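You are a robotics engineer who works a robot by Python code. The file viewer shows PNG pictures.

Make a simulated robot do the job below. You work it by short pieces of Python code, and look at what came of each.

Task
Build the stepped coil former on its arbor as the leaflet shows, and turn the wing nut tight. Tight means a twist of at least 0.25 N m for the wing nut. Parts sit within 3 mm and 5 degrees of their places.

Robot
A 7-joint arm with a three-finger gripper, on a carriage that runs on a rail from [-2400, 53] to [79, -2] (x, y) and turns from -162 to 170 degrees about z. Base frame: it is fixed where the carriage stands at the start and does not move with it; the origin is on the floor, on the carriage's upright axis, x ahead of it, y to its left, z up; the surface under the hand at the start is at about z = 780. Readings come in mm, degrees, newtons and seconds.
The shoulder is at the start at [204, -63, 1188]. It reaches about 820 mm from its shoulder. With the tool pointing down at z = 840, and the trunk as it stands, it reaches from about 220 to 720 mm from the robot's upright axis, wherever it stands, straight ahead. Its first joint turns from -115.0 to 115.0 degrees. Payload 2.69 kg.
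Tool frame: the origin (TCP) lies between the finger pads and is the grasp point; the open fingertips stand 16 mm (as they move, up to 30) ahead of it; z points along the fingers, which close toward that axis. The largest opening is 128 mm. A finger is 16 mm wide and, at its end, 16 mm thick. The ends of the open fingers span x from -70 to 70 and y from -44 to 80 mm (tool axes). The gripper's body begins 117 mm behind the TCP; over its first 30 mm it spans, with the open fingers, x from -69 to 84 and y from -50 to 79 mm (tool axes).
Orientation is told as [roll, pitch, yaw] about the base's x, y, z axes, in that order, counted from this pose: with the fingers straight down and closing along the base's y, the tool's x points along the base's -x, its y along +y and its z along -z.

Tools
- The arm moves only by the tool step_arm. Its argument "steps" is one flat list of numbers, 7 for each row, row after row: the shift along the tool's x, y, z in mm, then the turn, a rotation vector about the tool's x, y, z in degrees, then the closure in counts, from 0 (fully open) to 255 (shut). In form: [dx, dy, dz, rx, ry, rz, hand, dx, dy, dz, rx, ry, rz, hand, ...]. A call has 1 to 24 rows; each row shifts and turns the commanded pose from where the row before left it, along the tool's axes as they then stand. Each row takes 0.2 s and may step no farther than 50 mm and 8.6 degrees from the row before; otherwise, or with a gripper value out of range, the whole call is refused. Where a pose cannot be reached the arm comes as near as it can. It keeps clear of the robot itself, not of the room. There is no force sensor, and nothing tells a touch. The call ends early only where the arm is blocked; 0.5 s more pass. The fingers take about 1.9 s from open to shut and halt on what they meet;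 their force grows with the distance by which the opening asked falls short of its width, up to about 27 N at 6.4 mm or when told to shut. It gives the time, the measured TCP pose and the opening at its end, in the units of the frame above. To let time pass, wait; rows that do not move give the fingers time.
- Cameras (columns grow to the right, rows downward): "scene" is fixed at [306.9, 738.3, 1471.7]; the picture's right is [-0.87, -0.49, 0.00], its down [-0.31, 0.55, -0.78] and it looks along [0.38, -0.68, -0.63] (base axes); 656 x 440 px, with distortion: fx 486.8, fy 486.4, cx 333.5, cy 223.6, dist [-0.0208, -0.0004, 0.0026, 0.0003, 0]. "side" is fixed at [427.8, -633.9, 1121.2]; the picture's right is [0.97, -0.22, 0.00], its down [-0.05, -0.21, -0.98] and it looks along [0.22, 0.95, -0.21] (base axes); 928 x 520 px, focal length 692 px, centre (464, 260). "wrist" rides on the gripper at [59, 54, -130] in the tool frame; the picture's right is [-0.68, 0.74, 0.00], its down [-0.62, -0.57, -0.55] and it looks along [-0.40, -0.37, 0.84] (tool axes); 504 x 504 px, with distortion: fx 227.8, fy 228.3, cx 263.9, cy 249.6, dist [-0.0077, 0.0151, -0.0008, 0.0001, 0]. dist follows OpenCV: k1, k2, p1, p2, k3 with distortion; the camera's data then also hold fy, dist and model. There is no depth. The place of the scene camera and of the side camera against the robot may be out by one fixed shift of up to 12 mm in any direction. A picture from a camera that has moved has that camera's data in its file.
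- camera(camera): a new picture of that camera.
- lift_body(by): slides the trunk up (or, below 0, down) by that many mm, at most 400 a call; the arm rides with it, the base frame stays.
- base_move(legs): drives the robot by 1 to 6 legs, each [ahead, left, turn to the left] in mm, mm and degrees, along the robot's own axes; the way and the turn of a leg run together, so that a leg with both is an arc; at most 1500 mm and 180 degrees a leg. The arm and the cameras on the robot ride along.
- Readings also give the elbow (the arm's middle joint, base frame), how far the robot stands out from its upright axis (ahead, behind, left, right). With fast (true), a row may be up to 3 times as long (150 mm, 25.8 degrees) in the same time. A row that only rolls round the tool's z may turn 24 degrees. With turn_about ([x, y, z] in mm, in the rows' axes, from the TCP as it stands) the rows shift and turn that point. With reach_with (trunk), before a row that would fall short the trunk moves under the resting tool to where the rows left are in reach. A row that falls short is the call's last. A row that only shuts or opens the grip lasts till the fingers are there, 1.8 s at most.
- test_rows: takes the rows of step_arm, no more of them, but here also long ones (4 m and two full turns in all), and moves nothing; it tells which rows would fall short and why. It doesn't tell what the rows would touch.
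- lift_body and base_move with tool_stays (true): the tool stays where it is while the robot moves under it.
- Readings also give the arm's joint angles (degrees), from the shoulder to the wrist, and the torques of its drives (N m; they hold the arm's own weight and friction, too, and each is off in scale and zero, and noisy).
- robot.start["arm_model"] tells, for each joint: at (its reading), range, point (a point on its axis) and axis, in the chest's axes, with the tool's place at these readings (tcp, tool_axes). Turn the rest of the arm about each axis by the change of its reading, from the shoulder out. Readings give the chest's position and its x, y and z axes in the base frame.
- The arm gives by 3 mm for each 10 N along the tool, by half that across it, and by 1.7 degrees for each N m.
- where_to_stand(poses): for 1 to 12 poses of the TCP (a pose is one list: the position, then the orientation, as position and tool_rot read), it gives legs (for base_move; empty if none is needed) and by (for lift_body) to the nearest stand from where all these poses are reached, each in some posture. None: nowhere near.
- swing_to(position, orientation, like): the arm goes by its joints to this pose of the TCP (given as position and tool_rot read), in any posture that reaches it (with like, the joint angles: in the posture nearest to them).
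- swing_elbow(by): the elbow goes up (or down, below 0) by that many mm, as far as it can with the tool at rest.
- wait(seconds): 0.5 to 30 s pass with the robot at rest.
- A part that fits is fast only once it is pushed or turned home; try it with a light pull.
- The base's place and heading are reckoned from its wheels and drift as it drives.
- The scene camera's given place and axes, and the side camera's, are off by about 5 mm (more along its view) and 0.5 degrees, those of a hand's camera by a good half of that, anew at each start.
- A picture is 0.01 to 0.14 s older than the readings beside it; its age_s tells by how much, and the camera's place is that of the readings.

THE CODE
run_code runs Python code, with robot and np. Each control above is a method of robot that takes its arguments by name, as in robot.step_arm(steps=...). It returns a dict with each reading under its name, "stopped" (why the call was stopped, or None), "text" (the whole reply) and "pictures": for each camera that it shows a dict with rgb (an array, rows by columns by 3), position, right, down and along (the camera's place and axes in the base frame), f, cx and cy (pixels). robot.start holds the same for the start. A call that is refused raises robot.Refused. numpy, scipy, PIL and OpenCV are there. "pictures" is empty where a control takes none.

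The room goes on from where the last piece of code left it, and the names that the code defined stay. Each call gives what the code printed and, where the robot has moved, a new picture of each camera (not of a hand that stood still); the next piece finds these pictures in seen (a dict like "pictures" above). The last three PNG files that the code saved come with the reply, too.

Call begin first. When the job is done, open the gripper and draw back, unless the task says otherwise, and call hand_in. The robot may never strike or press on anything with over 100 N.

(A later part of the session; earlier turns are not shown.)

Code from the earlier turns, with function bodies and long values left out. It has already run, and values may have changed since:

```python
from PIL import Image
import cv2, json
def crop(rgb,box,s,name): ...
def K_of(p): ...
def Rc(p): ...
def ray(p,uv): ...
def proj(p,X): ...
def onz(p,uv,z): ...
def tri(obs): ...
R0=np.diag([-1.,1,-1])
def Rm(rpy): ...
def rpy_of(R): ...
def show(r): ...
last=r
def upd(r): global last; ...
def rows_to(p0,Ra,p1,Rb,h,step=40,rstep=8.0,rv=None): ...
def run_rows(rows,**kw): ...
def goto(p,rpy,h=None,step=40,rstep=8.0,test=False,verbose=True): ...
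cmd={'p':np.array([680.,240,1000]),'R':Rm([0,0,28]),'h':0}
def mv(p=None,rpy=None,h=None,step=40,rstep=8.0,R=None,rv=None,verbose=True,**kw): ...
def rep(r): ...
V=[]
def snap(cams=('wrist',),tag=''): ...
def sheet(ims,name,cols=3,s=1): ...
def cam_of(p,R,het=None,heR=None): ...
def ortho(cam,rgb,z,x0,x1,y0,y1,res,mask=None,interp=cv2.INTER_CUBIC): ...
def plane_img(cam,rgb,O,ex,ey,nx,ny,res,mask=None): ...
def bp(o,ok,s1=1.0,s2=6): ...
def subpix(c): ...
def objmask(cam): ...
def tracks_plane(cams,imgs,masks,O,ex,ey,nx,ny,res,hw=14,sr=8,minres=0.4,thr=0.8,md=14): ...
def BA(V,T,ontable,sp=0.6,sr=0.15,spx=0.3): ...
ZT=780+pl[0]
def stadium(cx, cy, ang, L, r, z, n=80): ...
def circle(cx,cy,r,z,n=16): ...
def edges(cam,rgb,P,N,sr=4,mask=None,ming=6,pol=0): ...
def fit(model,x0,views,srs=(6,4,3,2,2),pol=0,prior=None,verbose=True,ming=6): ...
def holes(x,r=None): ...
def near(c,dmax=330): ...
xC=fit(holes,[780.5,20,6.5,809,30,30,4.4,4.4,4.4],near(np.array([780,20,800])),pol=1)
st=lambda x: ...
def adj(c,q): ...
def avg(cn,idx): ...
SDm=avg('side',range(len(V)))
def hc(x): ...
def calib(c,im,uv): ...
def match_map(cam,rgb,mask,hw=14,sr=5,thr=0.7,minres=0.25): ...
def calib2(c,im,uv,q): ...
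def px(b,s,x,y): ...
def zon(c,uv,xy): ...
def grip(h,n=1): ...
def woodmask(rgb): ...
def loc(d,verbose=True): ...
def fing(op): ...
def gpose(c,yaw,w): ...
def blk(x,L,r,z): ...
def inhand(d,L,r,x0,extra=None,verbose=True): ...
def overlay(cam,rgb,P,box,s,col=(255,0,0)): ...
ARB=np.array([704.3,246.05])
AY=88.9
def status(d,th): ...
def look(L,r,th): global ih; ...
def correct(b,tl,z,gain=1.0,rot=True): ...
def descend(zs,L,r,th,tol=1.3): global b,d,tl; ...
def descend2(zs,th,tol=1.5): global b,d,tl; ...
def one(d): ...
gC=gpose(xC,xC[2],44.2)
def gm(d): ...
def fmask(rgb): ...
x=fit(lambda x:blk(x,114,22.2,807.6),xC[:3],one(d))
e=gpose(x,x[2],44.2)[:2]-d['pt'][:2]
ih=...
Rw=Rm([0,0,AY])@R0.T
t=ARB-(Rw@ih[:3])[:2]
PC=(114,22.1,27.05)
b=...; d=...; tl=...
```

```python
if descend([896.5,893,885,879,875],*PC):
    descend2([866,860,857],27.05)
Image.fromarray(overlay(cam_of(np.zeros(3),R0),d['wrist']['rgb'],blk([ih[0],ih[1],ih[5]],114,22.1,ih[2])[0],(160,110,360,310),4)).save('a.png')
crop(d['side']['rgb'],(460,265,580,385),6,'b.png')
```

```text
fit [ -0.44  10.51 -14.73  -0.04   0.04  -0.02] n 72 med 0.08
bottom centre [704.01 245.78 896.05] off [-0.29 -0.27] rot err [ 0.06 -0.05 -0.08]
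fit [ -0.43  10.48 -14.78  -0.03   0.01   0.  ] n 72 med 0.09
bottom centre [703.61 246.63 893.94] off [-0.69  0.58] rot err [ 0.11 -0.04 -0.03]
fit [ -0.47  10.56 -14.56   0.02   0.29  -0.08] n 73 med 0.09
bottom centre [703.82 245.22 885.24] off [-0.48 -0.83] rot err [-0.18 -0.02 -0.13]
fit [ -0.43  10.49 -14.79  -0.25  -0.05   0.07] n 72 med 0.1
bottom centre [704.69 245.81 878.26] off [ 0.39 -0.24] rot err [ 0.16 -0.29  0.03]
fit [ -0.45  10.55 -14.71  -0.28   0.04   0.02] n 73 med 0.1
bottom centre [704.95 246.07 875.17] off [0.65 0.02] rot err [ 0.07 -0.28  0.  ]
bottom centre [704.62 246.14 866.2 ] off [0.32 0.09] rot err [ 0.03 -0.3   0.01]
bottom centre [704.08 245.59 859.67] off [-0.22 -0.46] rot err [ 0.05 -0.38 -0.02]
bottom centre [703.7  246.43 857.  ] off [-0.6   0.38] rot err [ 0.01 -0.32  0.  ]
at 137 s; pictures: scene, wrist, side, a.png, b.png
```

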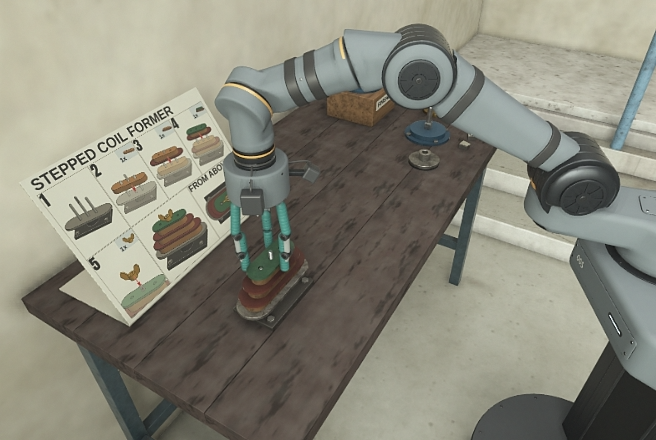

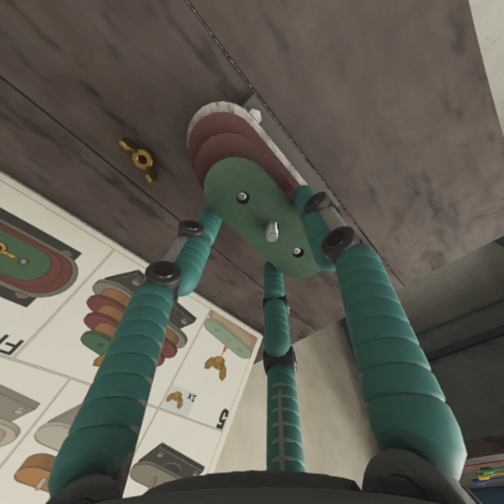

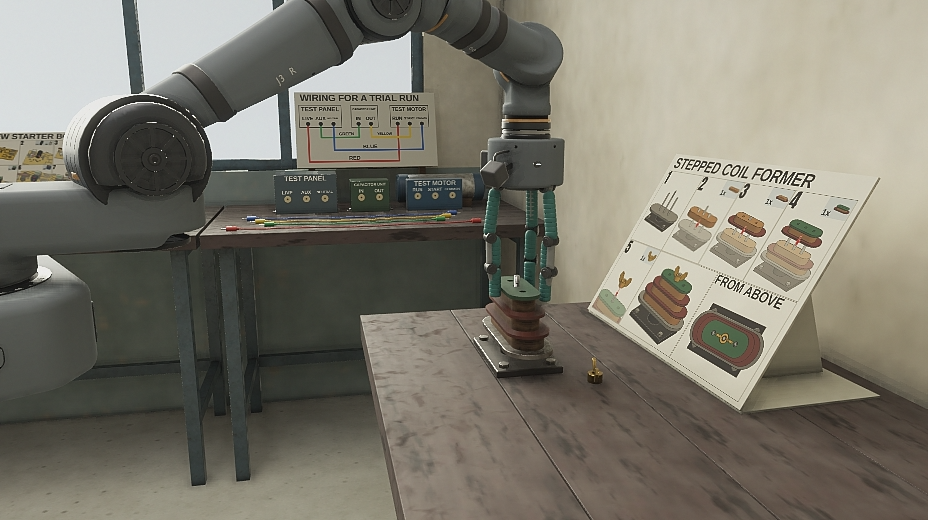

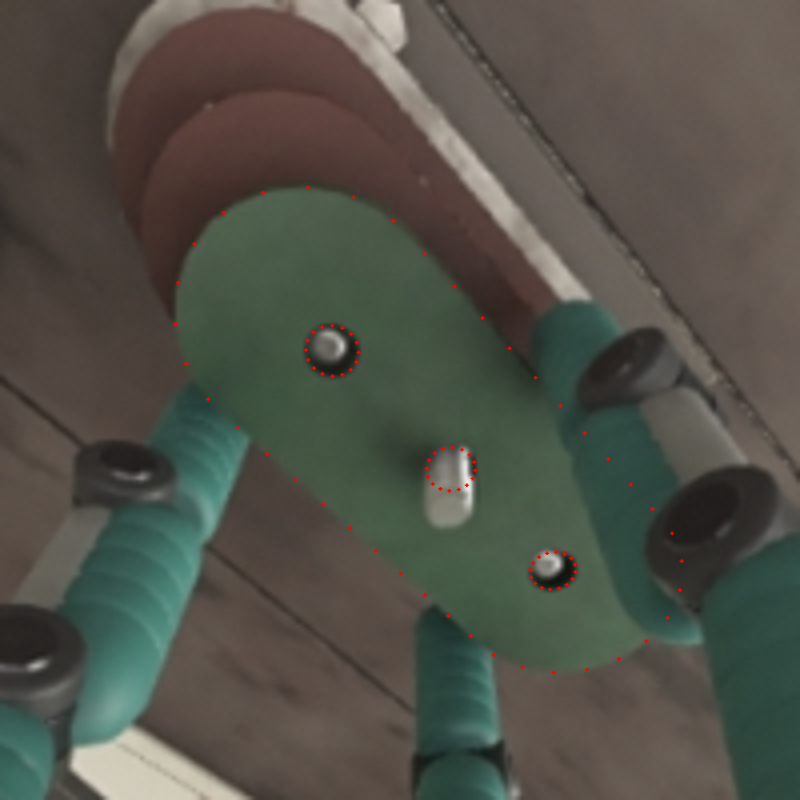

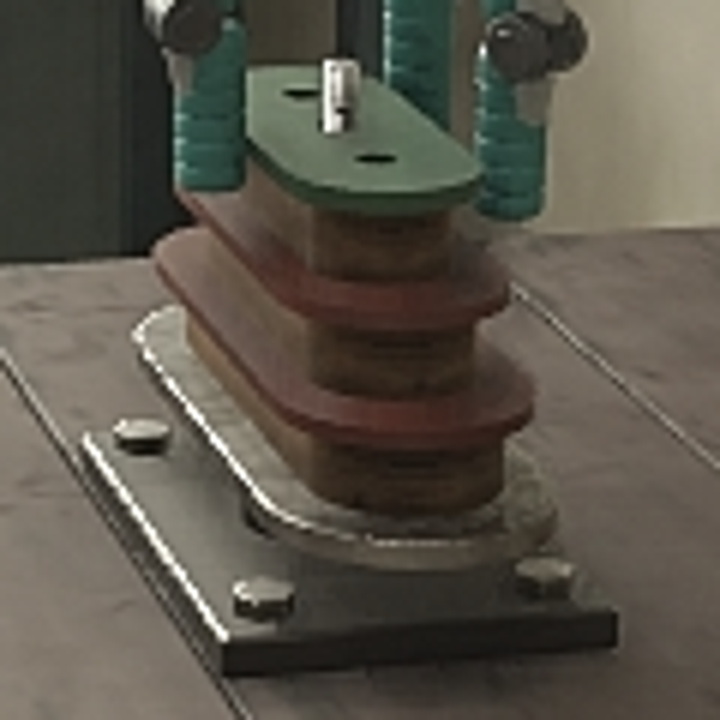

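```python
grip(57)
mv([cmd['p'][0],cmd['p'][1],960],step=20)
d=loc(snap());fit(st,[704.3,246,88.9,114,22.1,883.7],one(d),srs=(3,2),prior=np.array([.5,.5,1,.05,.05,3]))
mv([776,135,945],[0,0,40],step=25,rstep=7)
NV=[]
for p,y in (([776,130,860],40),([776,130,835],40),([776,130,835],-10),([776,130,835],85)):
    mv(p,[0,0,y],step=15,rstep=7);NV.append(loc(snap(('wrist','side','scene'))))
ims=[]
for v in NV:
    u=proj(v['cam'],[776,143,792])[0];b=(int(u[0])-50,int(u[1])-50,int(u[0])+50,int(u[1])+50);v['box']=b;print(b)
    ims.append(Image.fromarray(v['wrist']['rgb']).crop(b).resize((700,700),Image.BICUBIC))
sheet(ims,'a.png',cols=2)
```

```text
cmd [713.34 244.18 960.  ] [ 0.    0.   88.82] err [0.86 3.12 0.9 ] [ 0.1  -0.   -0.02] chest [75.6, -1.5, 1076.7] op 99.5 q [16.7, -12.4, 47.5, 52.1, -29.1, 96.2, -94.4] t 139.5
loc n 141 dev [ 1.17  2.75  0.69  0.16 -0.09  0.05] sd [0.13 0.11 0.06] res 0.12127742105280959
fit [704.09 246.11  88.88 114.    22.25 883.91] n 86 med 0.09
cmd [776. 135. 945.] [ 0.  0. 40.] err [1.8 2.2 0.6] [-0.05  0.22 -0.  ] chest [76.3, -1.7, 1080.9] op 99.5 q [19.1, -1.2, 62.4, 25.5, -37.0, 112.9, -67.0] t 141.4
cmd [776. 130. 860.] [ 0.  0. 40.] err [1.8 1.7 1.7] [-0.13  0.15  0.  ] chest [75.6, -1.6, 1079.3] op 99.5 q [18.8, -0.1, 62.0, 47.2, -24.4, 84.4, -55.2] t 143.1
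loc n 81 dev [ 1.82  2.42 -0.14 -0.    0.25 -0.05] sd [0.09 0.07 0.07] res 0.1158568451055828
cmd [776. 130. 835.] [ 0.  0. 40.] err [1.4 1.1 3.9] [ 0.33  0.54 -0.  ] chest [74.6, -2.6, 1079.6] op 100.4 q [18.8, 0.2, 64.1, 48.0, -22.6, 80.9, -54.4] t 144.0
loc n 63 dev [1.29 2.   3.86 0.41 0.49 0.02] sd [0.07 0.06 0.06] res 0.10955573551419207
cmd [776. 130. 835.] [  0.   0. -10.] err [ 1.7  1.7 -1.3] [-0.1   0.02 -0.1 ] chest [76.6, -1.8, 1079.4] op 99.0 q [12.7, 7.9, 64.2, 48.8, -22.6, 79.3, -5.0] t 146.0
loc n 88 dev [ 1.98  1.88 -1.07 -0.01  0.02 -0.16] sd [0.06 0.04 0.05] res 0.09818877836785589
cmd [776. 130. 835.] [ 0.  0. 85.] err [1.5 2.  2.4] [-0.12 -0.19  0.4 ] chest [76.5, -1.9, 1079.4] op 99.0 q [23.1, -5.9, 63.6, 49.8, -22.3, 78.6, -97.0] t 149.1
loc n 66 dev [ 1.75  3.57  0.38 -0.01 -0.16  0.4 ] sd [0.09 0.05 0.1 ] res 0.16120379282821773
(223, 154, 323, 254)
(224, 165, 324, 265)
(218, 158, 318, 258)
(221, 174, 321, 274)
at 149 s; pictures: scene, wrist, side, a.png
```

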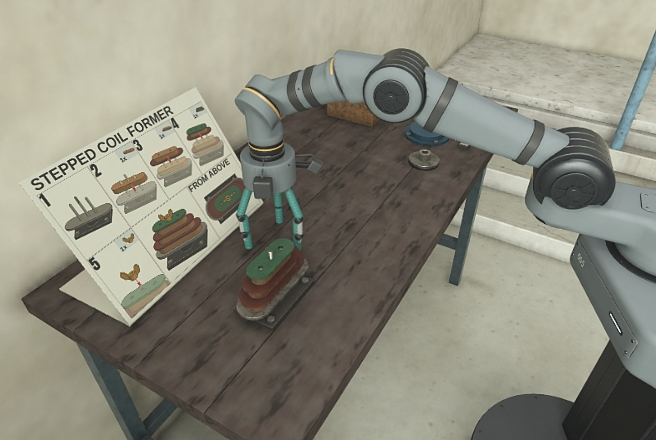

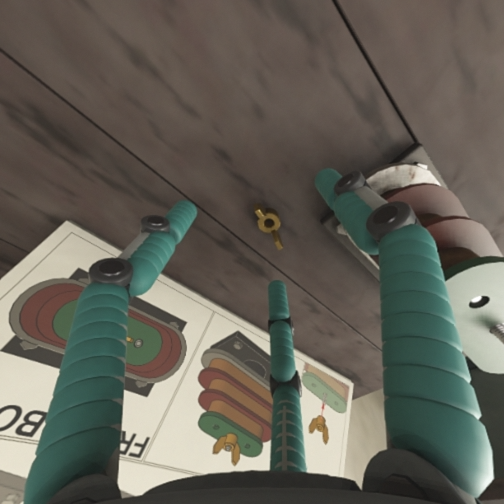

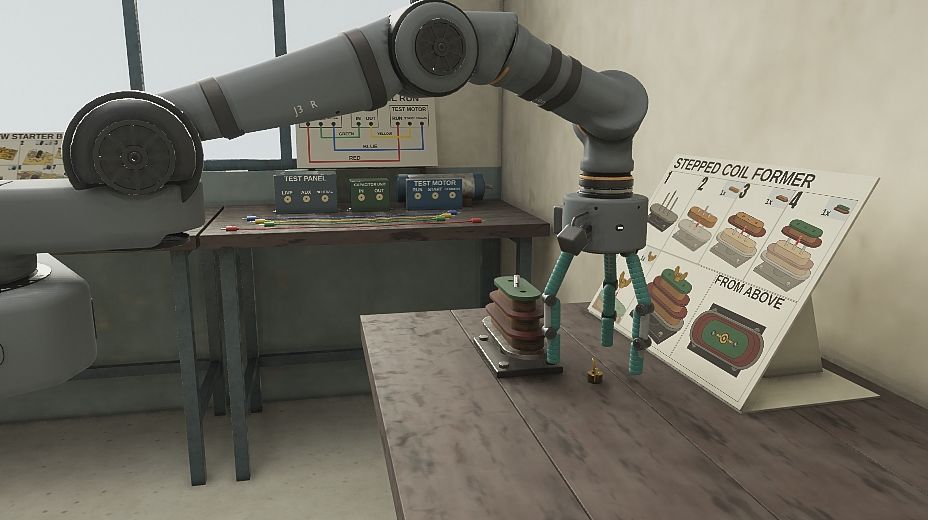

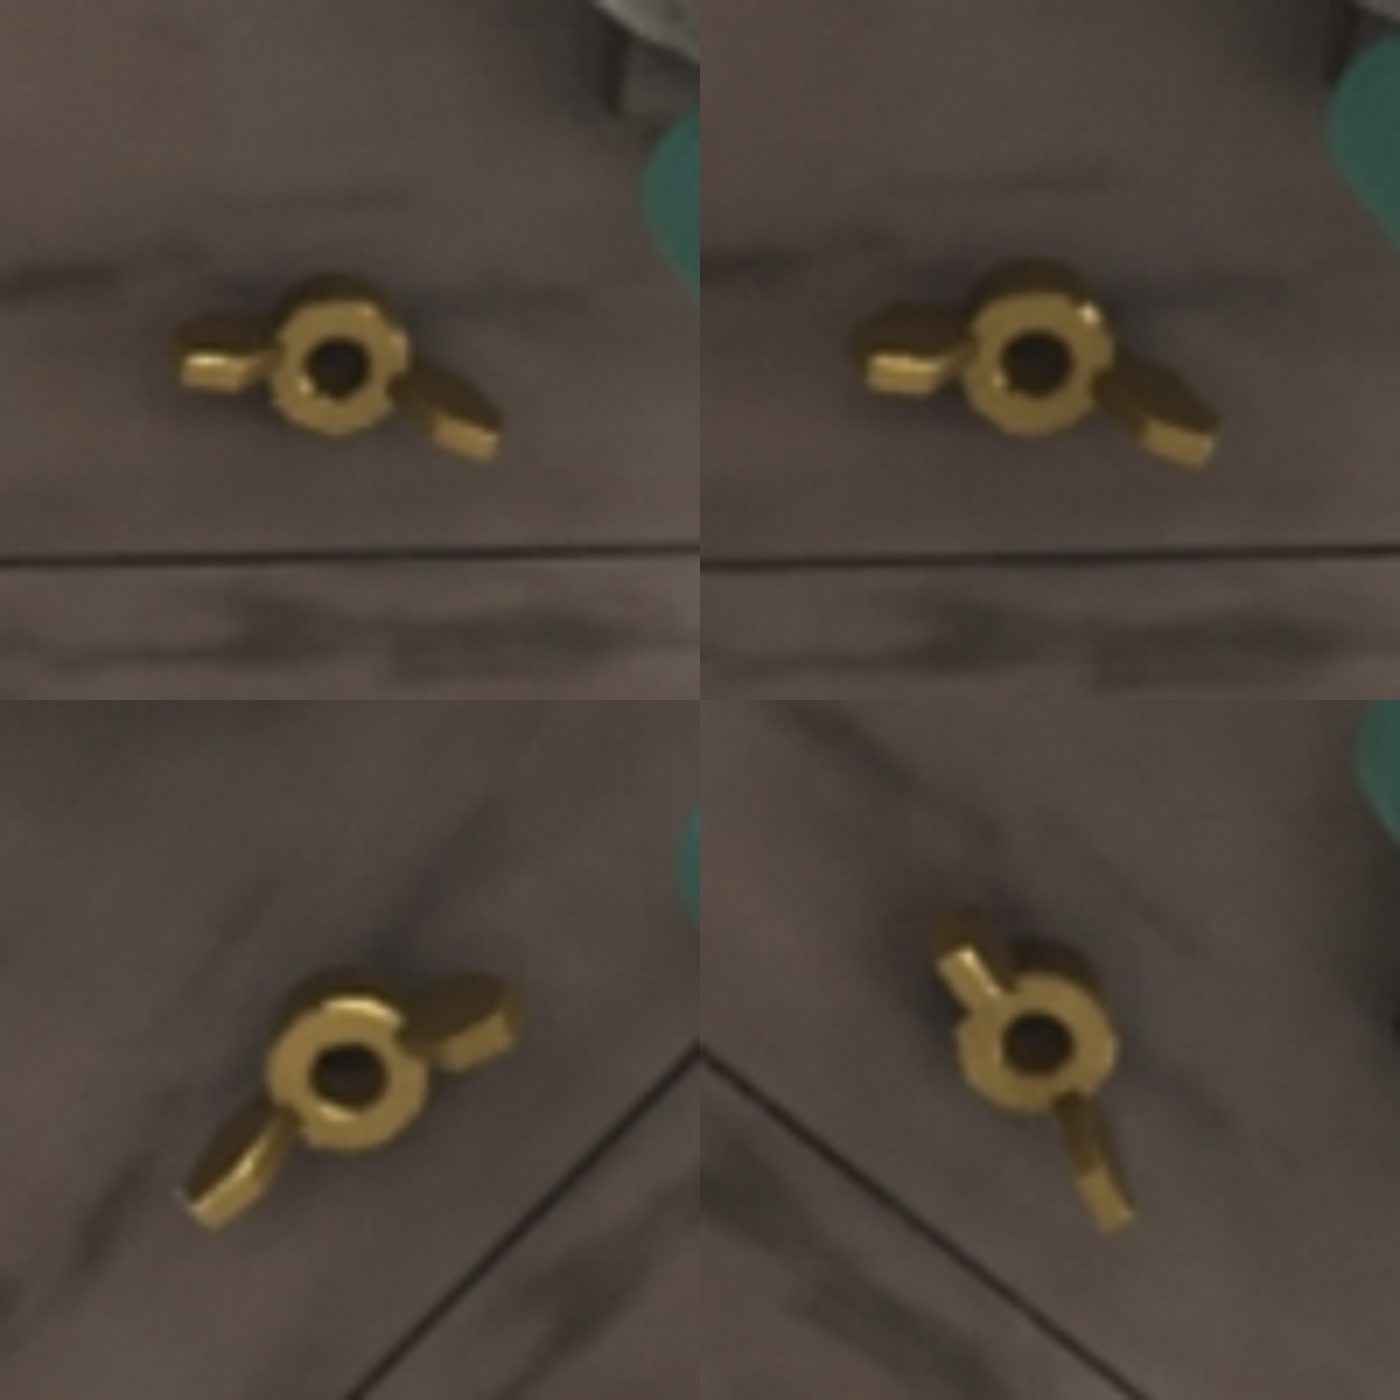

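```python
mv([776,130,860],step=10)
d=loc(snap(('wrist','side','scene')))
a=d['side']['rgb'];prev=V[-7]['side']['rgb'] if 'side' in V[-7] else None
sheet([Image.fromarray(i).crop((460,265,620,395)).resize((800,650),Image.BICUBIC) for i in (SDm,NV[0]['side']['rgb'],NV[1]['side']['rgb'],a)],'a.png',cols=2)
def T4(pts): return tri([(v['cam'],px(v['box'],7,x-700*(k%2),y-700*(k//2))) for k,(v,(x,y)) in enumerate(zip(NV,pts))])
nc=T4([(338,368),(1037,363),(348,1077),(1038,1045)]);print('hole',nc)
w1=T4([(208,378),(900,381),(215,1205),(962,972)]);print('w1',w1)
w2=T4([(467,443),(1177,447),(478,1040),(1106,1203)]);print('w2',w2)
xN=fit(lambda x:circle(x[0],x[1],x[2],x[3],24),[*nc[0][:2],4,nc[0][2]],[(v['cam'],v['wrist']['rgb'],None) for v in NV],srs=(2,2),pol=1)
xN2=fit(lambda x:circle(x[0],x[1],x[2],x[3],24),[*nc[0][:2],9,nc[0][2]],[(v['cam'],v['wrist']['rgb'],None) for v in NV],srs=(2,2),pol=-1)
dw=w2[0]-w1[0];NA=np.degrees(np.arctan2(dw[1],dw[0]));print(NA,np.linalg.norm(dw),(w1[0]+w2[0])/2)
# wing profile in its plane
ex=np.array([np.cos(np.radians(NA)),np.sin(np.radians(NA)),0]);ims=[]
for v in [NV[0],NV[2]]+[V[i] for i in (1,9,10)]:
    o,ok,_=plane_img(v['cam'],v['wrist']['rgb'],np.array([xN[0],xN[1],815])-ex*30+np.array([-ex[1],ex[0],0])*2,ex,np.array([0,0,-1.]),600,400,0.1)
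    for z in (815-ZT,): cv2.line(o,(0,int(z*10)),(600,int(z*10)),(255,0,0),1)
    ims.append(o)
sheet(ims,'b.png',cols=2)
```

```text
cmd [776. 130. 860.] [ 0.  0. 85.] err [2.4 1.7 1.4] [-0.01 -0.1   0.2 ] chest [76.6, -1.8, 1079.4] op 99.0 q [22.9, -5.6, 61.5, 48.1, -24.0, 83.3, -98.6] t 150.1
loc n 94 dev [ 1.59  2.88  0.2   0.05 -0.24  0.15] sd [0.07 0.05 0.06] res 0.16282493604108264
hole (array([776.81, 140.52, 792.38]), [array([-0.1, -0.1]), array([-0.1,  0.1]), array([-0. , -0.2]), array([-0. ,  0.2])])
w1 (array([771.3 , 123.96, 806.1 ]), [array([-0.4, -0.5]), array([-1. , -0.6]), array([0.9, 0.2]), array([0.5, 0.9])])
w2 (array([782.04, 156.45, 805.06]), [array([-0.1, -0.4]), array([ 0.1, -0.2]), array([0.3, 0.4]), array([-0.1,  0.3])])
fit [776.95 140.45   4.38 792.03] n 96 med 0.13
fit [777.   140.44   9.29 792.01] n 93 med 0.21
71.7070565835356 34.24234336071286 [776.67 140.21 805.58]
at 150 s; pictures: scene, wrist, side, a.png, b.png
```

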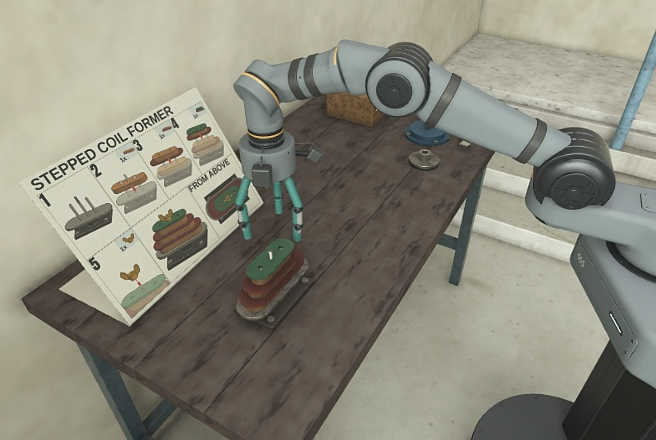

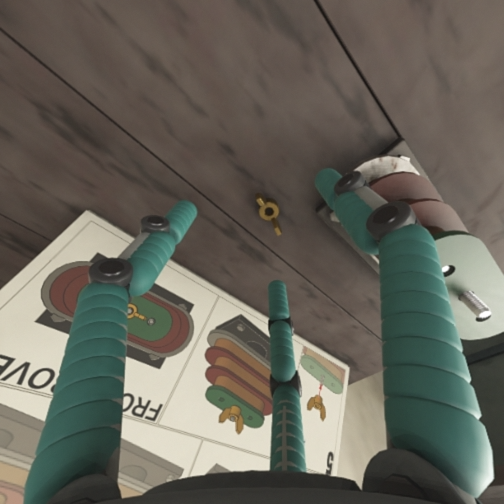

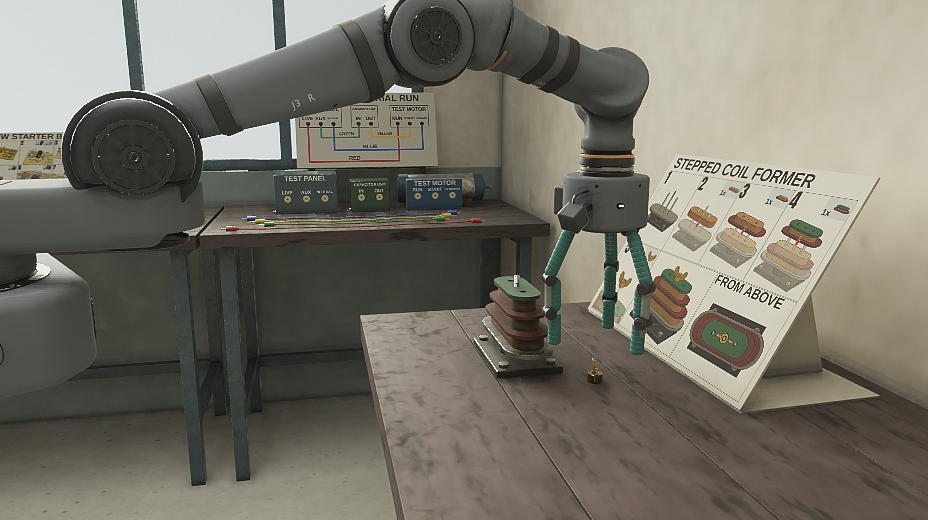

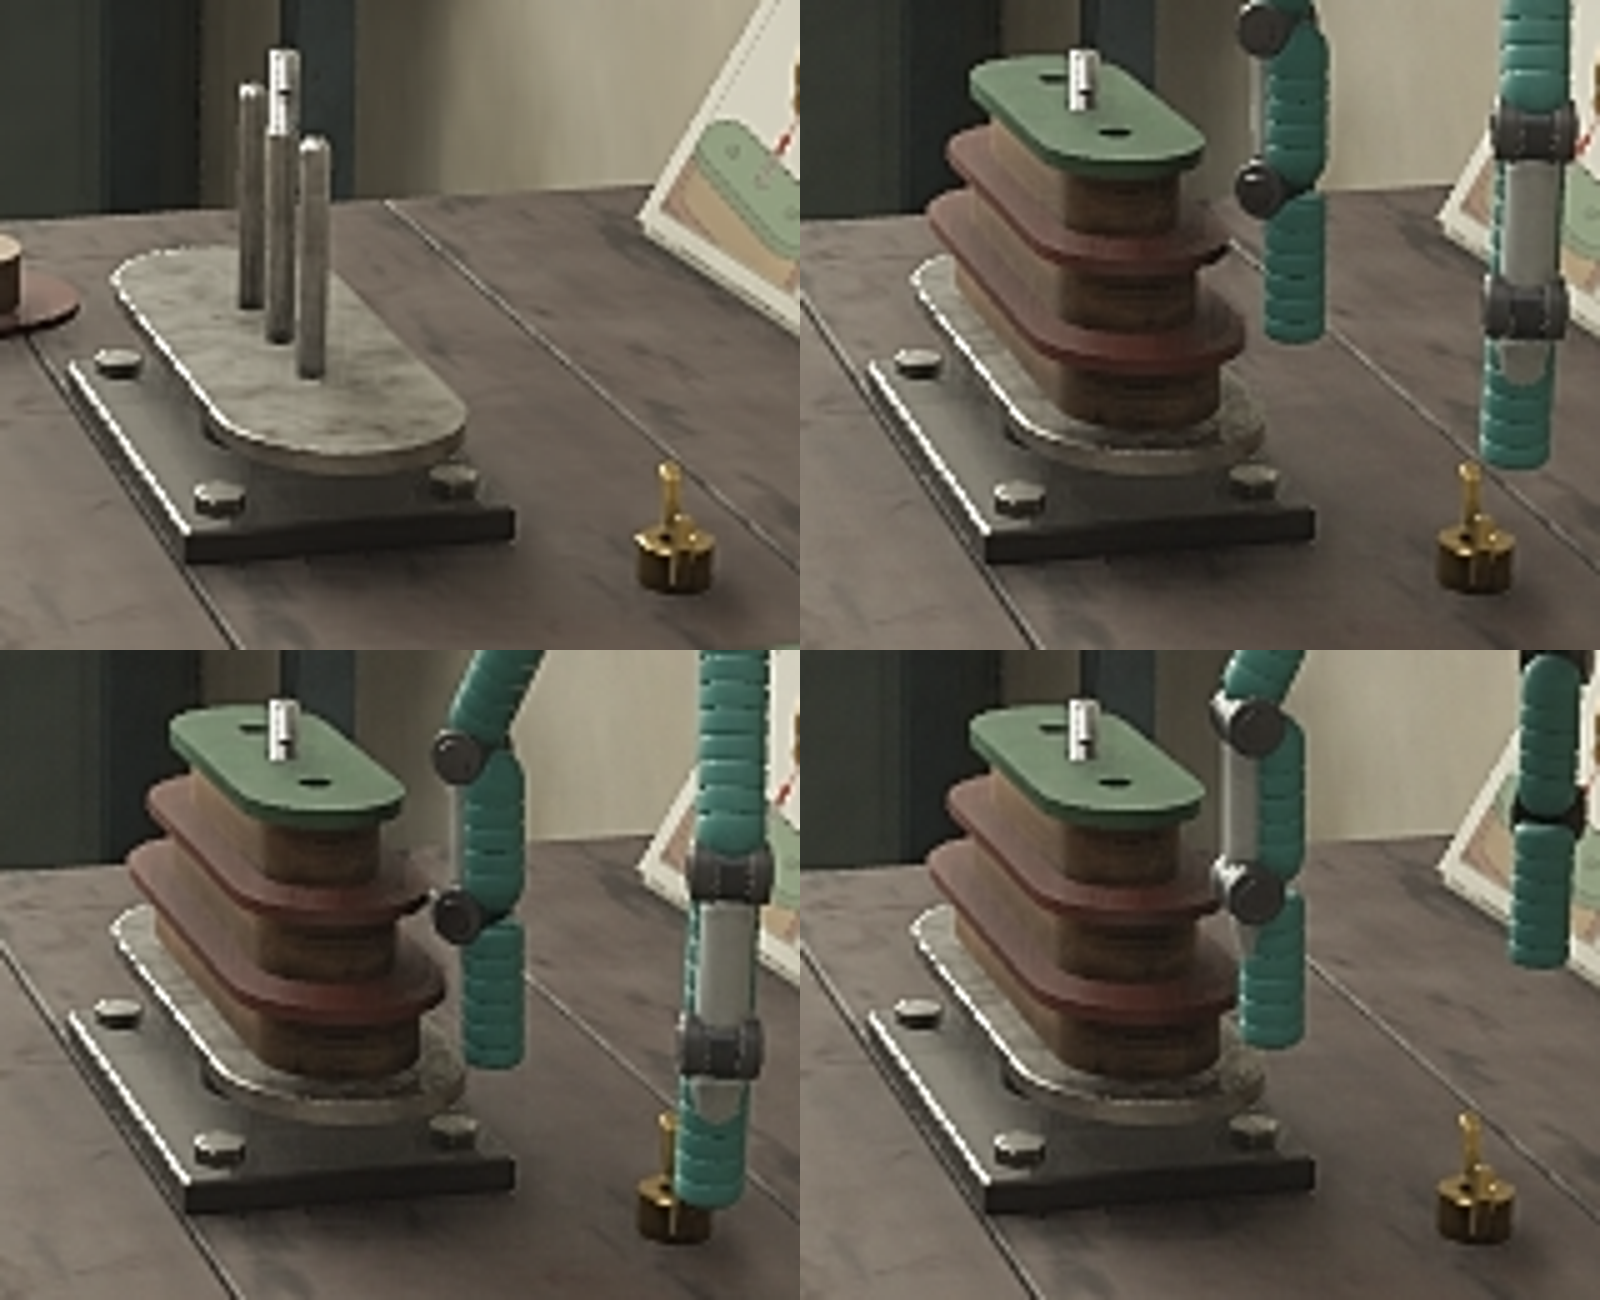

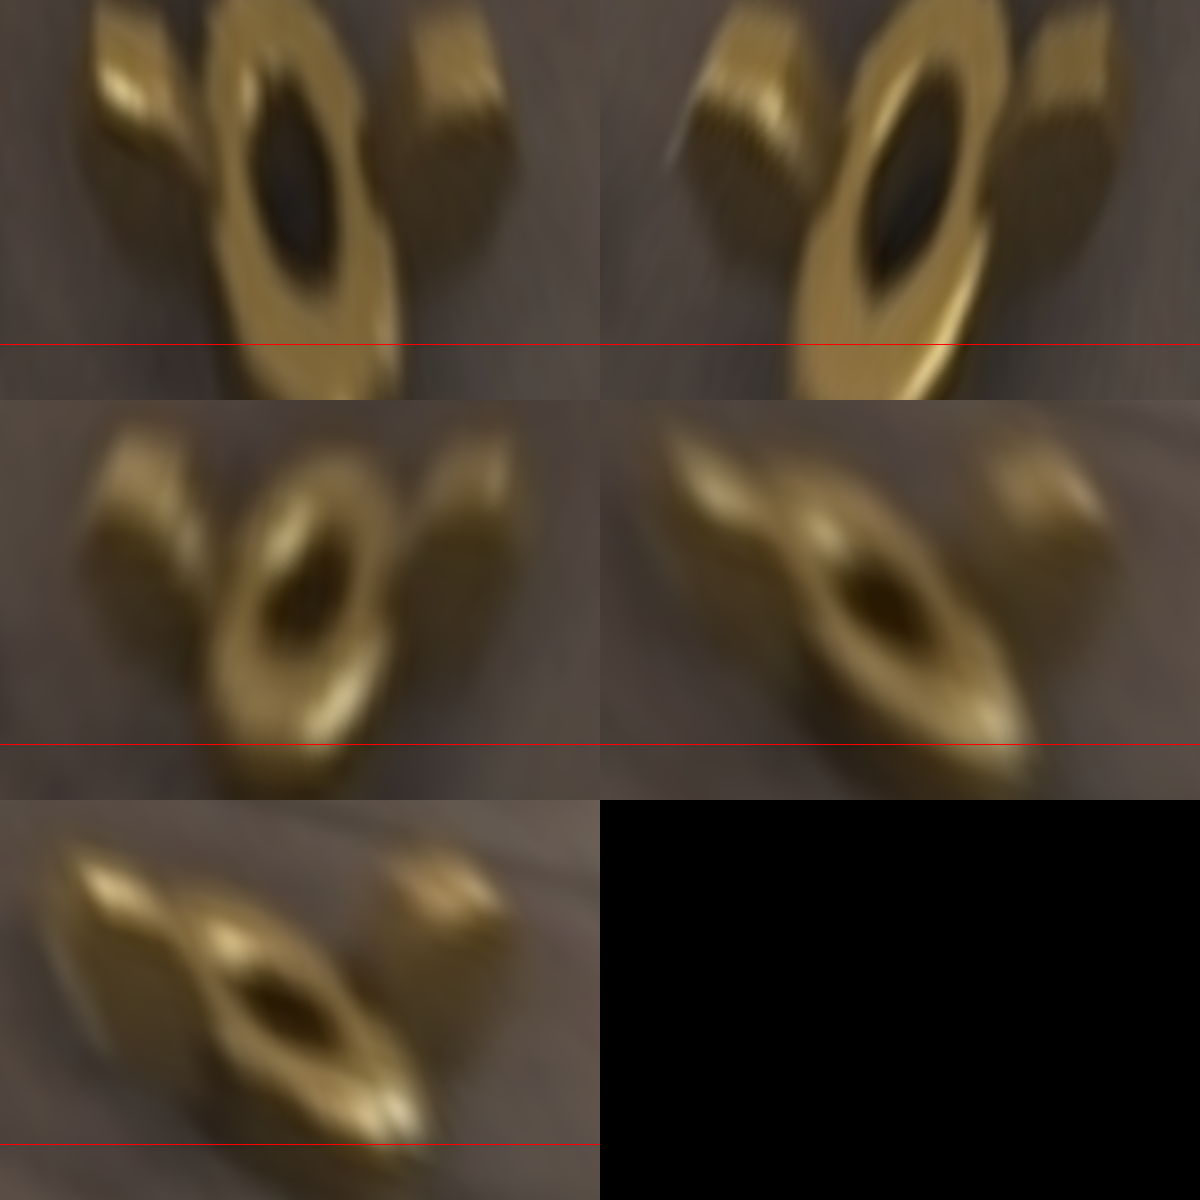

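```python
grip(168)
Rn=Rm([0,0,NA]);gN=np.array([777.0,140.45,0])-Rn[:,1]*0.9
off=np.array([1.6,2.6,0.3])
mv(np.r_[gN[:2],850]-off,[0,0,NA],step=10,rstep=5);d=loc(snap())
def nuthole(d,x0,z): return fit(lambda x:circle(x[0],x[1],4.38,z,24),x0,[(d['cam'],d['wrist']['rgb'],None)],srs=(3,2),pol=1)
x=nuthole(d,[777,140.45],792.0)
if np.abs(x-[777,140.45]).max()<1:
    mv(np.r_[gN[:2],818]-d['q'][:3],step=8);d=loc(snap())
    mv(np.r_[gN[:2],812.8]-d['q'][:3],step=4);d=loc(snap(('wrist','side')));print(d['pt'],gN)
    x=nuthole(d,[777,140.45],792.0)
crop(d['side']['rgb'],(540,310,650,400),8,'b.png');crop(d['wrist']['rgb'],(200,160,330,290),6,'a.png')
```

```text
cmd [776.25 137.57 849.7 ] [ 0.    0.   71.71] err [2.55 2.43 0.5 ] [ 0.06 -0.13 -0.11] chest [76.5, -1.8, 1079.4] op 43.9 q [21.0, -3.9, 63.2, 47.0, -23.8, 82.7, -84.6] t 152.3
loc n 51 dev [ 2.46  3.17 -0.35  0.01 -0.06 -0.12] sd [0.09 0.06 0.1 ] res 0.1549060624013805
fit [776.92 140.38] n 24 med 0.09
cmd [775.39 137.   818.35] [ 0.    0.   71.71] err [0.61 0.8  2.65] [-0.06  0.13 -0.01] chest [76.6, -1.8, 1079.4] op 43.9 q [21.2, -4.0, 65.4, 49.9, -21.5, 76.5, -82.5] t 153.5
loc n 37 dev [ 1.69  1.96  1.2  -0.02  0.15 -0.03] sd [0.09 0.05 0.14] res 0.15864198177501976
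cmd [776.17 138.21 811.6 ] [ 0.    0.   71.71] err [0.53 1.59 1.4 ] [ 0.03  0.09 -0.01] chest [76.5, -1.9, 1079.4] op 43.9 q [21.0, -4.0, 66.5, 49.1, -21.3, 76.0, -82.2] t 154.1
loc n 40 dev [ 2.08  2.87  0.98  0.03  0.11 -0.01] sd [0.07 0.06 0.14] res 0.2190336996385156
[778.25 141.08 812.59] [777.85 140.17   0.  ]
fit [776.98 140.71] n 24 med 0.09
at 154 s; pictures: scene, wrist, side, b.png, a.png
```

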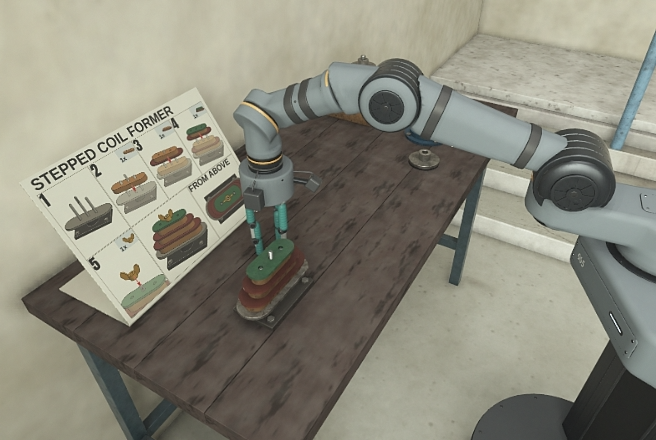

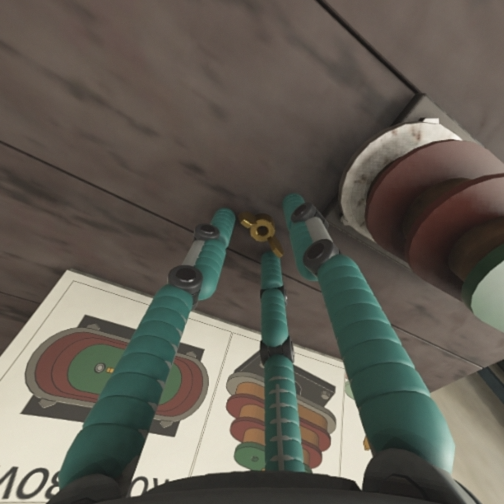

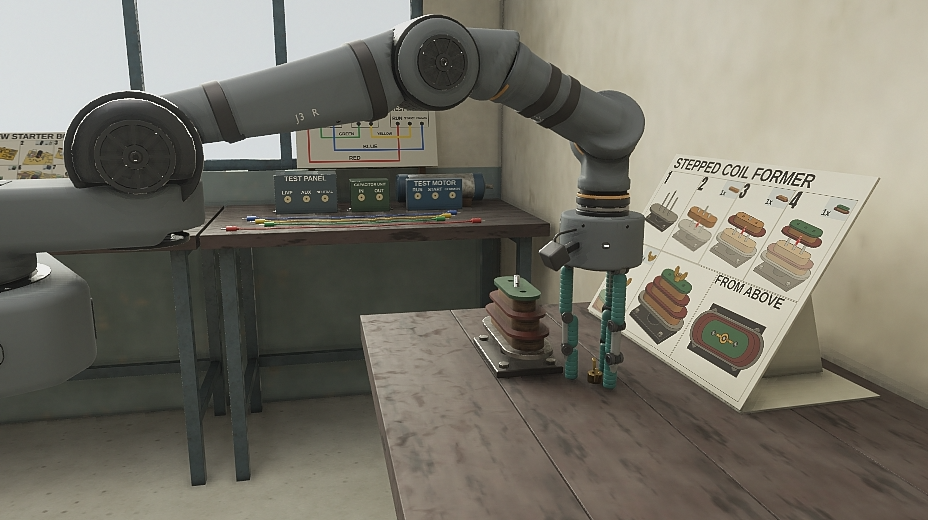

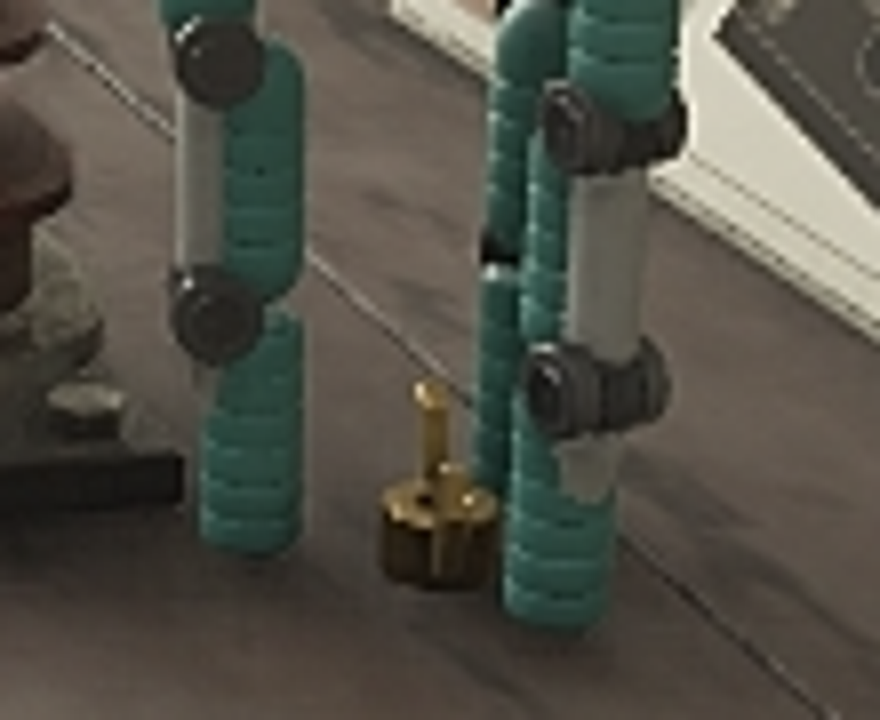

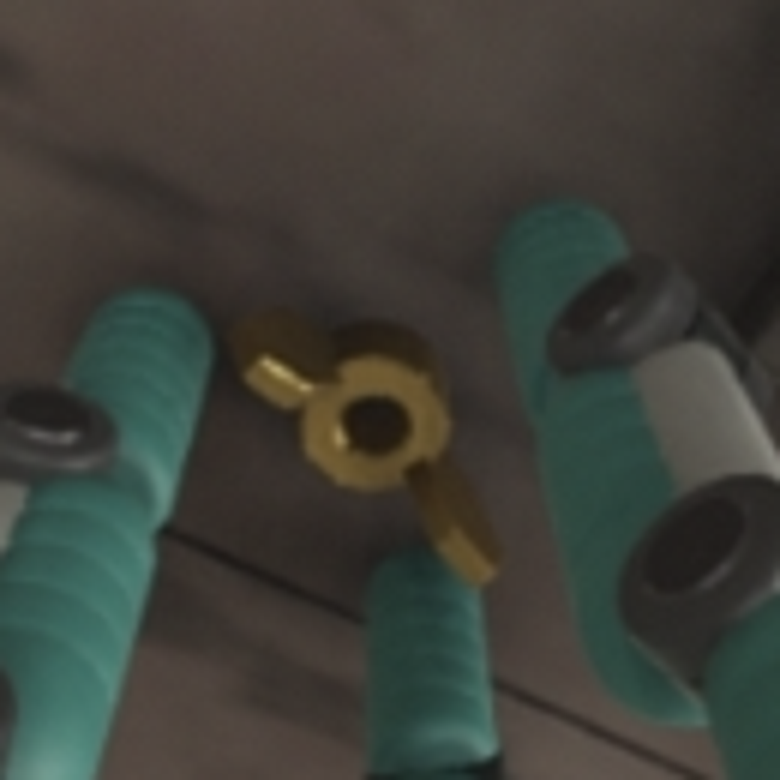

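```python
mv(cmd['p']+[-0.3,-0.6,0],verbose=False)
for h in (200,212,224): r=grip(h);print(h,r['opening'])
r=grip(255);rep(r)
d=loc(snap(('wrist','side')));x=nuthole(d,[777,140.45],792.0);print('in tool',d['Rt'].T@(np.r_[x,792]-d['pt']))
i1=Image.fromarray(d['wrist']['rgb']).crop((215,185,315,285)).resize((700,700),Image.BICUBIC)
mv(cmd['p']+[0,0,25],step=6)
d=loc(snap(('wrist','side')))
i2=Image.fromarray(d['wrist']['rgb']).crop((215,185,315,285)).resize((700,700),Image.BICUBIC)
sheet([i1,i2],'a.png',cols=2);crop(d['side']['rgb'],(550,300,650,400),8,'b.png')
```

```text
200 27.9
212 22.1
224 20.5
cmd [775.87 137.61 811.6 ] [ 0.    0.   71.71] err [1.33 1.69 1.2 ] [0.   0.   0.09] chest [76.5, -1.8, 1079.4] op 19.8 q [21.1, -4.0, 66.3, 49.9, -21.1, 75.3, -82.0] t 157.1
loc n 47 dev [ 1.54  3.07 -0.14  0.03  0.06  0.01] sd [0.07 0.05 0.13] res 0.21323862431269447
fit [776.2  141.17] n 24 med 0.17
in tool [-0.08  1.28 19.47]
cmd [775.87 137.61 836.6 ] [ 0.    0.   71.71] err [1.83 2.09 0.4 ] [0.   0.   0.09] chest [76.6, -1.8, 1079.4] op 19.8 q [21.0, -3.9, 63.9, 48.7, -22.7, 79.8, -83.6] t 158.5
loc n 58 dev [ 1.93  3.11  0.64  0.04 -0.07  0.02] sd [0.09 0.06 0.12] res 0.17819298122805094
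at 159 s; pictures: scene, wrist, side, a.png, b.png
```

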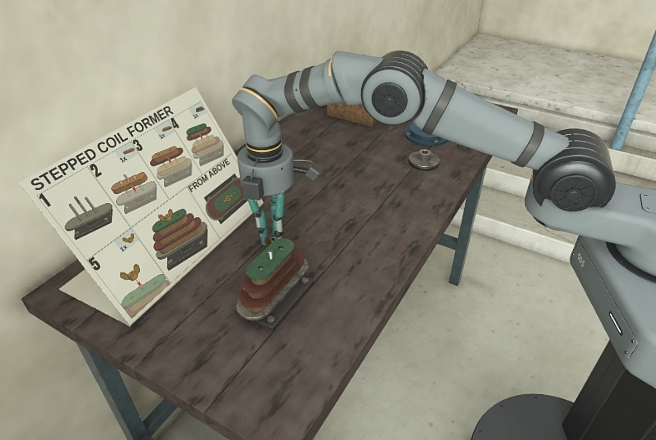

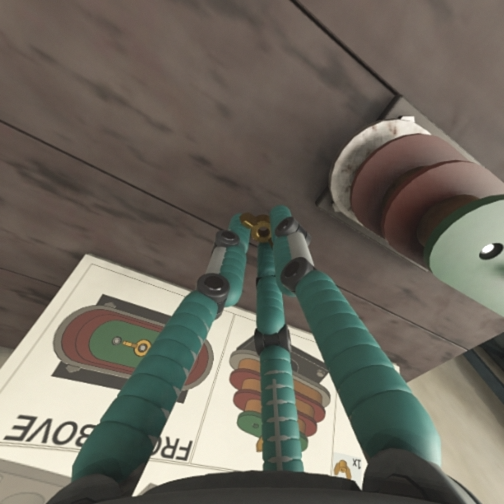

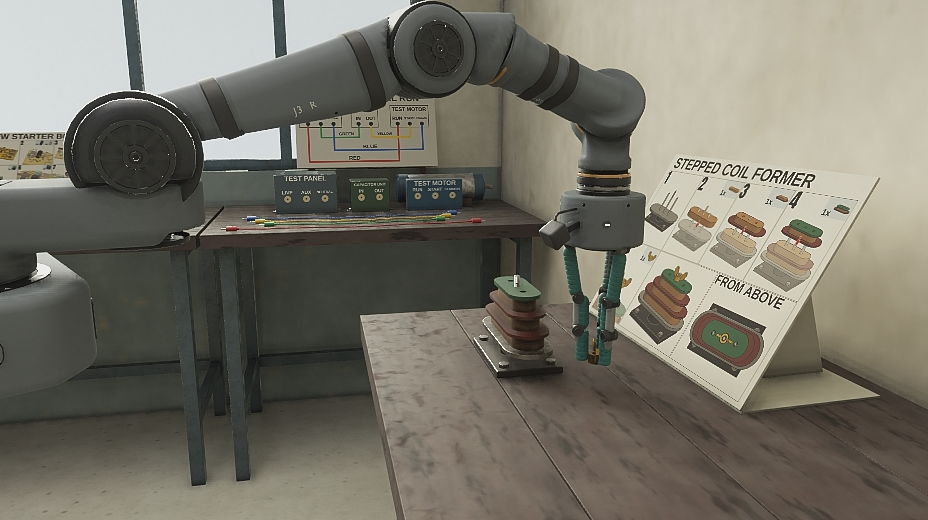

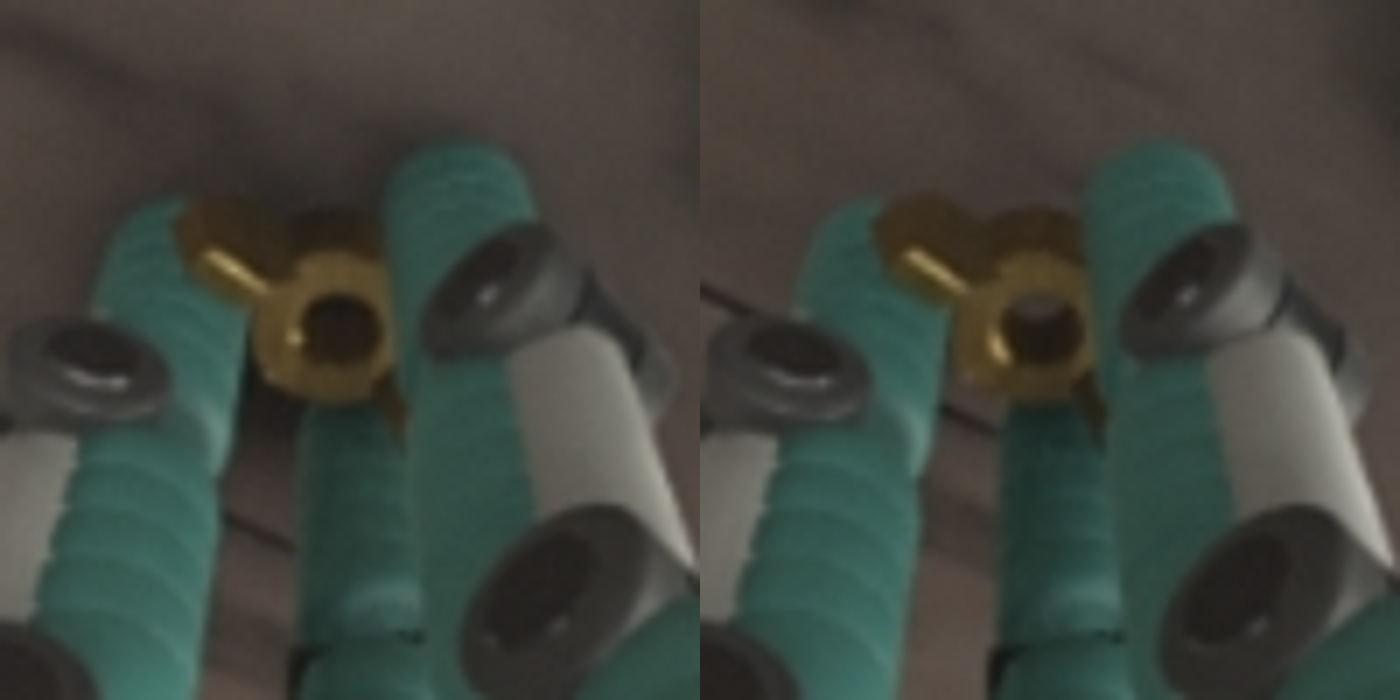

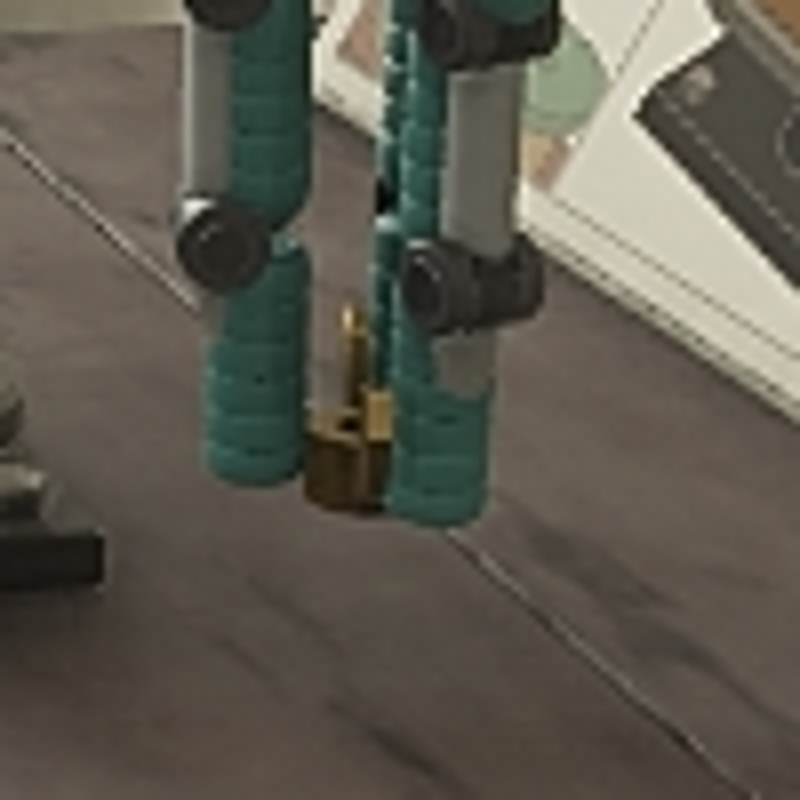

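```python
dd=V[-1]
xn=fit(lambda x:circle(x[0],x[1],4.38,-19.6,24),[0.08,1.28],[(cam_of(np.zeros(3),R0),dd['wrist']['rgb'],None)],srs=(2,2),pol=1)
NT=np.array([-0.05,1.25,31.0])  # nut bottom centre in tool frame
mv([cmd['p'][0],cmd['p'][1],935],step=20)
mv([745,175,960],[0,0,100],step=20,rstep=7)
Rn=Rm([0,0,145]);t=np.r_[ARB,912]-Rn@NT
mv([t[0]-1,t[1]-2.5,960],[0,0,145],step=20,rstep=7)
mv([t[0]-1,t[1]-2.5,t[2]],step=6)
def nlook(cams=('wrist','side'),verbose=True):
    d=loc(snap(cams),verbose=False);b=d['pt']+d['Rt']@NT
    if verbose: print('nut bottom',b,'off',b[:2]-ARB,'dev',d['q'])
    return d,b
d,b=nlook()
def ncorr(b,z,g=0.7): return mv(cmd['p']+np.r_[(ARB-b[:2])*g,z-b[2]],step=3,verbose=False)
ncorr(b,903);d,b=nlook()
for i in range(5):
    ncorr(b,900.7);d,b=nlook()
    if np.linalg.norm(b[:2]-ARB)<0.3: break
def pics(d):
    i1=Image.fromarray(d['wrist']['rgb']).crop((215,185,315,285)).resize((700,700),Image.BICUBIC)
    i2=Image.fromarray(d['side']['rgb']).crop((482,240,552,310)).resize((700,700),Image.BICUBIC)
    return [i1,i2]
sheet(pics(d),'a.png',cols=2);print(last['text'])
```

```text
fit [0.08 1.35] n 24 med 0.15
cmd [775.87 137.61 935.  ] [ 0.    0.   71.71] err [1.93 2.79 1.5 ] [0.   0.   0.09] chest [76.5, -1.9, 1079.4] op 19.8 q [19.9, -2.5, 60.1, 32.6, -33.4, 105.7, -94.7] t 160.0
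cmd [745. 175. 960.] [  0.   0. 100.] err [0.7 1.  1.6] [0.18 0.13 0.2 ] chest [76.7, -1.8, 1079.4] op 19.8 q [21.2, -9.1, 51.0, 45.8, -30.9, 100.3, -115.3] t 161.6
cmd [704.06 244.55 960.  ] [  0.   0. 145.] err [1.34 0.35 1.  ] [ 0.11 -0.2   0.3 ] chest [76.6, -2.0, 1079.4] op 19.8 q [21.2, -18.9, 45.7, 56.2, -27.9, 93.2, -147.5] t 163.4
cmd [704.06 244.55 943.  ] [  0.   0. 145.] err [1.14 2.35 1.6 ] [ 0.02 -0.14  0.1 ] chest [76.5, -1.9, 1079.4] op 19.8 q [22.0, -19.9, 46.5, 58.7, -26.2, 89.1, -145.5] t 164.5
nut bottom [704.05 246.37 914.17] off [-0.25  0.32] dev [ 0.71  2.77  2.18  0.09 -0.08  0.09]
nut bottom [705.08 246.4  901.98] off [0.78 0.35] dev [ 1.56  3.03  1.15  0.09 -0.08  0.18]
nut bottom [703.94 245.87 900.07] off [-0.36 -0.18] dev [ 0.98  2.73  0.52  0.11 -0.07  0.1 ]
nut bottom [704.07 245.89 900.31] off [-0.23 -0.16] dev [ 0.83  2.63  0.14  0.09 -0.11  0.12]
time_s: 166.5
position: [706.3, 245.8, 931.5]
tool_rot: [-0.1, 0.1, 145.1]
opening: 19.8
joint angles: [22.7, -20.8, 47.1, 60.7, -24.9, 85.6, -144.0]
joint torques: [0.23, 0.29, -16.07, -5.93, -0.04, 0.06, 0.01]
elbow: [495.7, 140.7, 1249.9]
joints allow a turn about the tool's z of: [350.0, -20.0]
trunk travel left (down, up): [-695.0, 295.0]
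robot x, y, heading: [77.3, -3.5, 28.1]
stands out: [739.0, 2405.0, 1416.0, 219.0]
chest position: [76.6, -1.8, 1079.4]
chest axes: [[0.8838, 0.4679, -0.0001], [-0.4679, 0.8838, 0.0], [0.0001, 0.0, 1.0]]
at 167 s; pictures: scene, wrist, side, a.png
```

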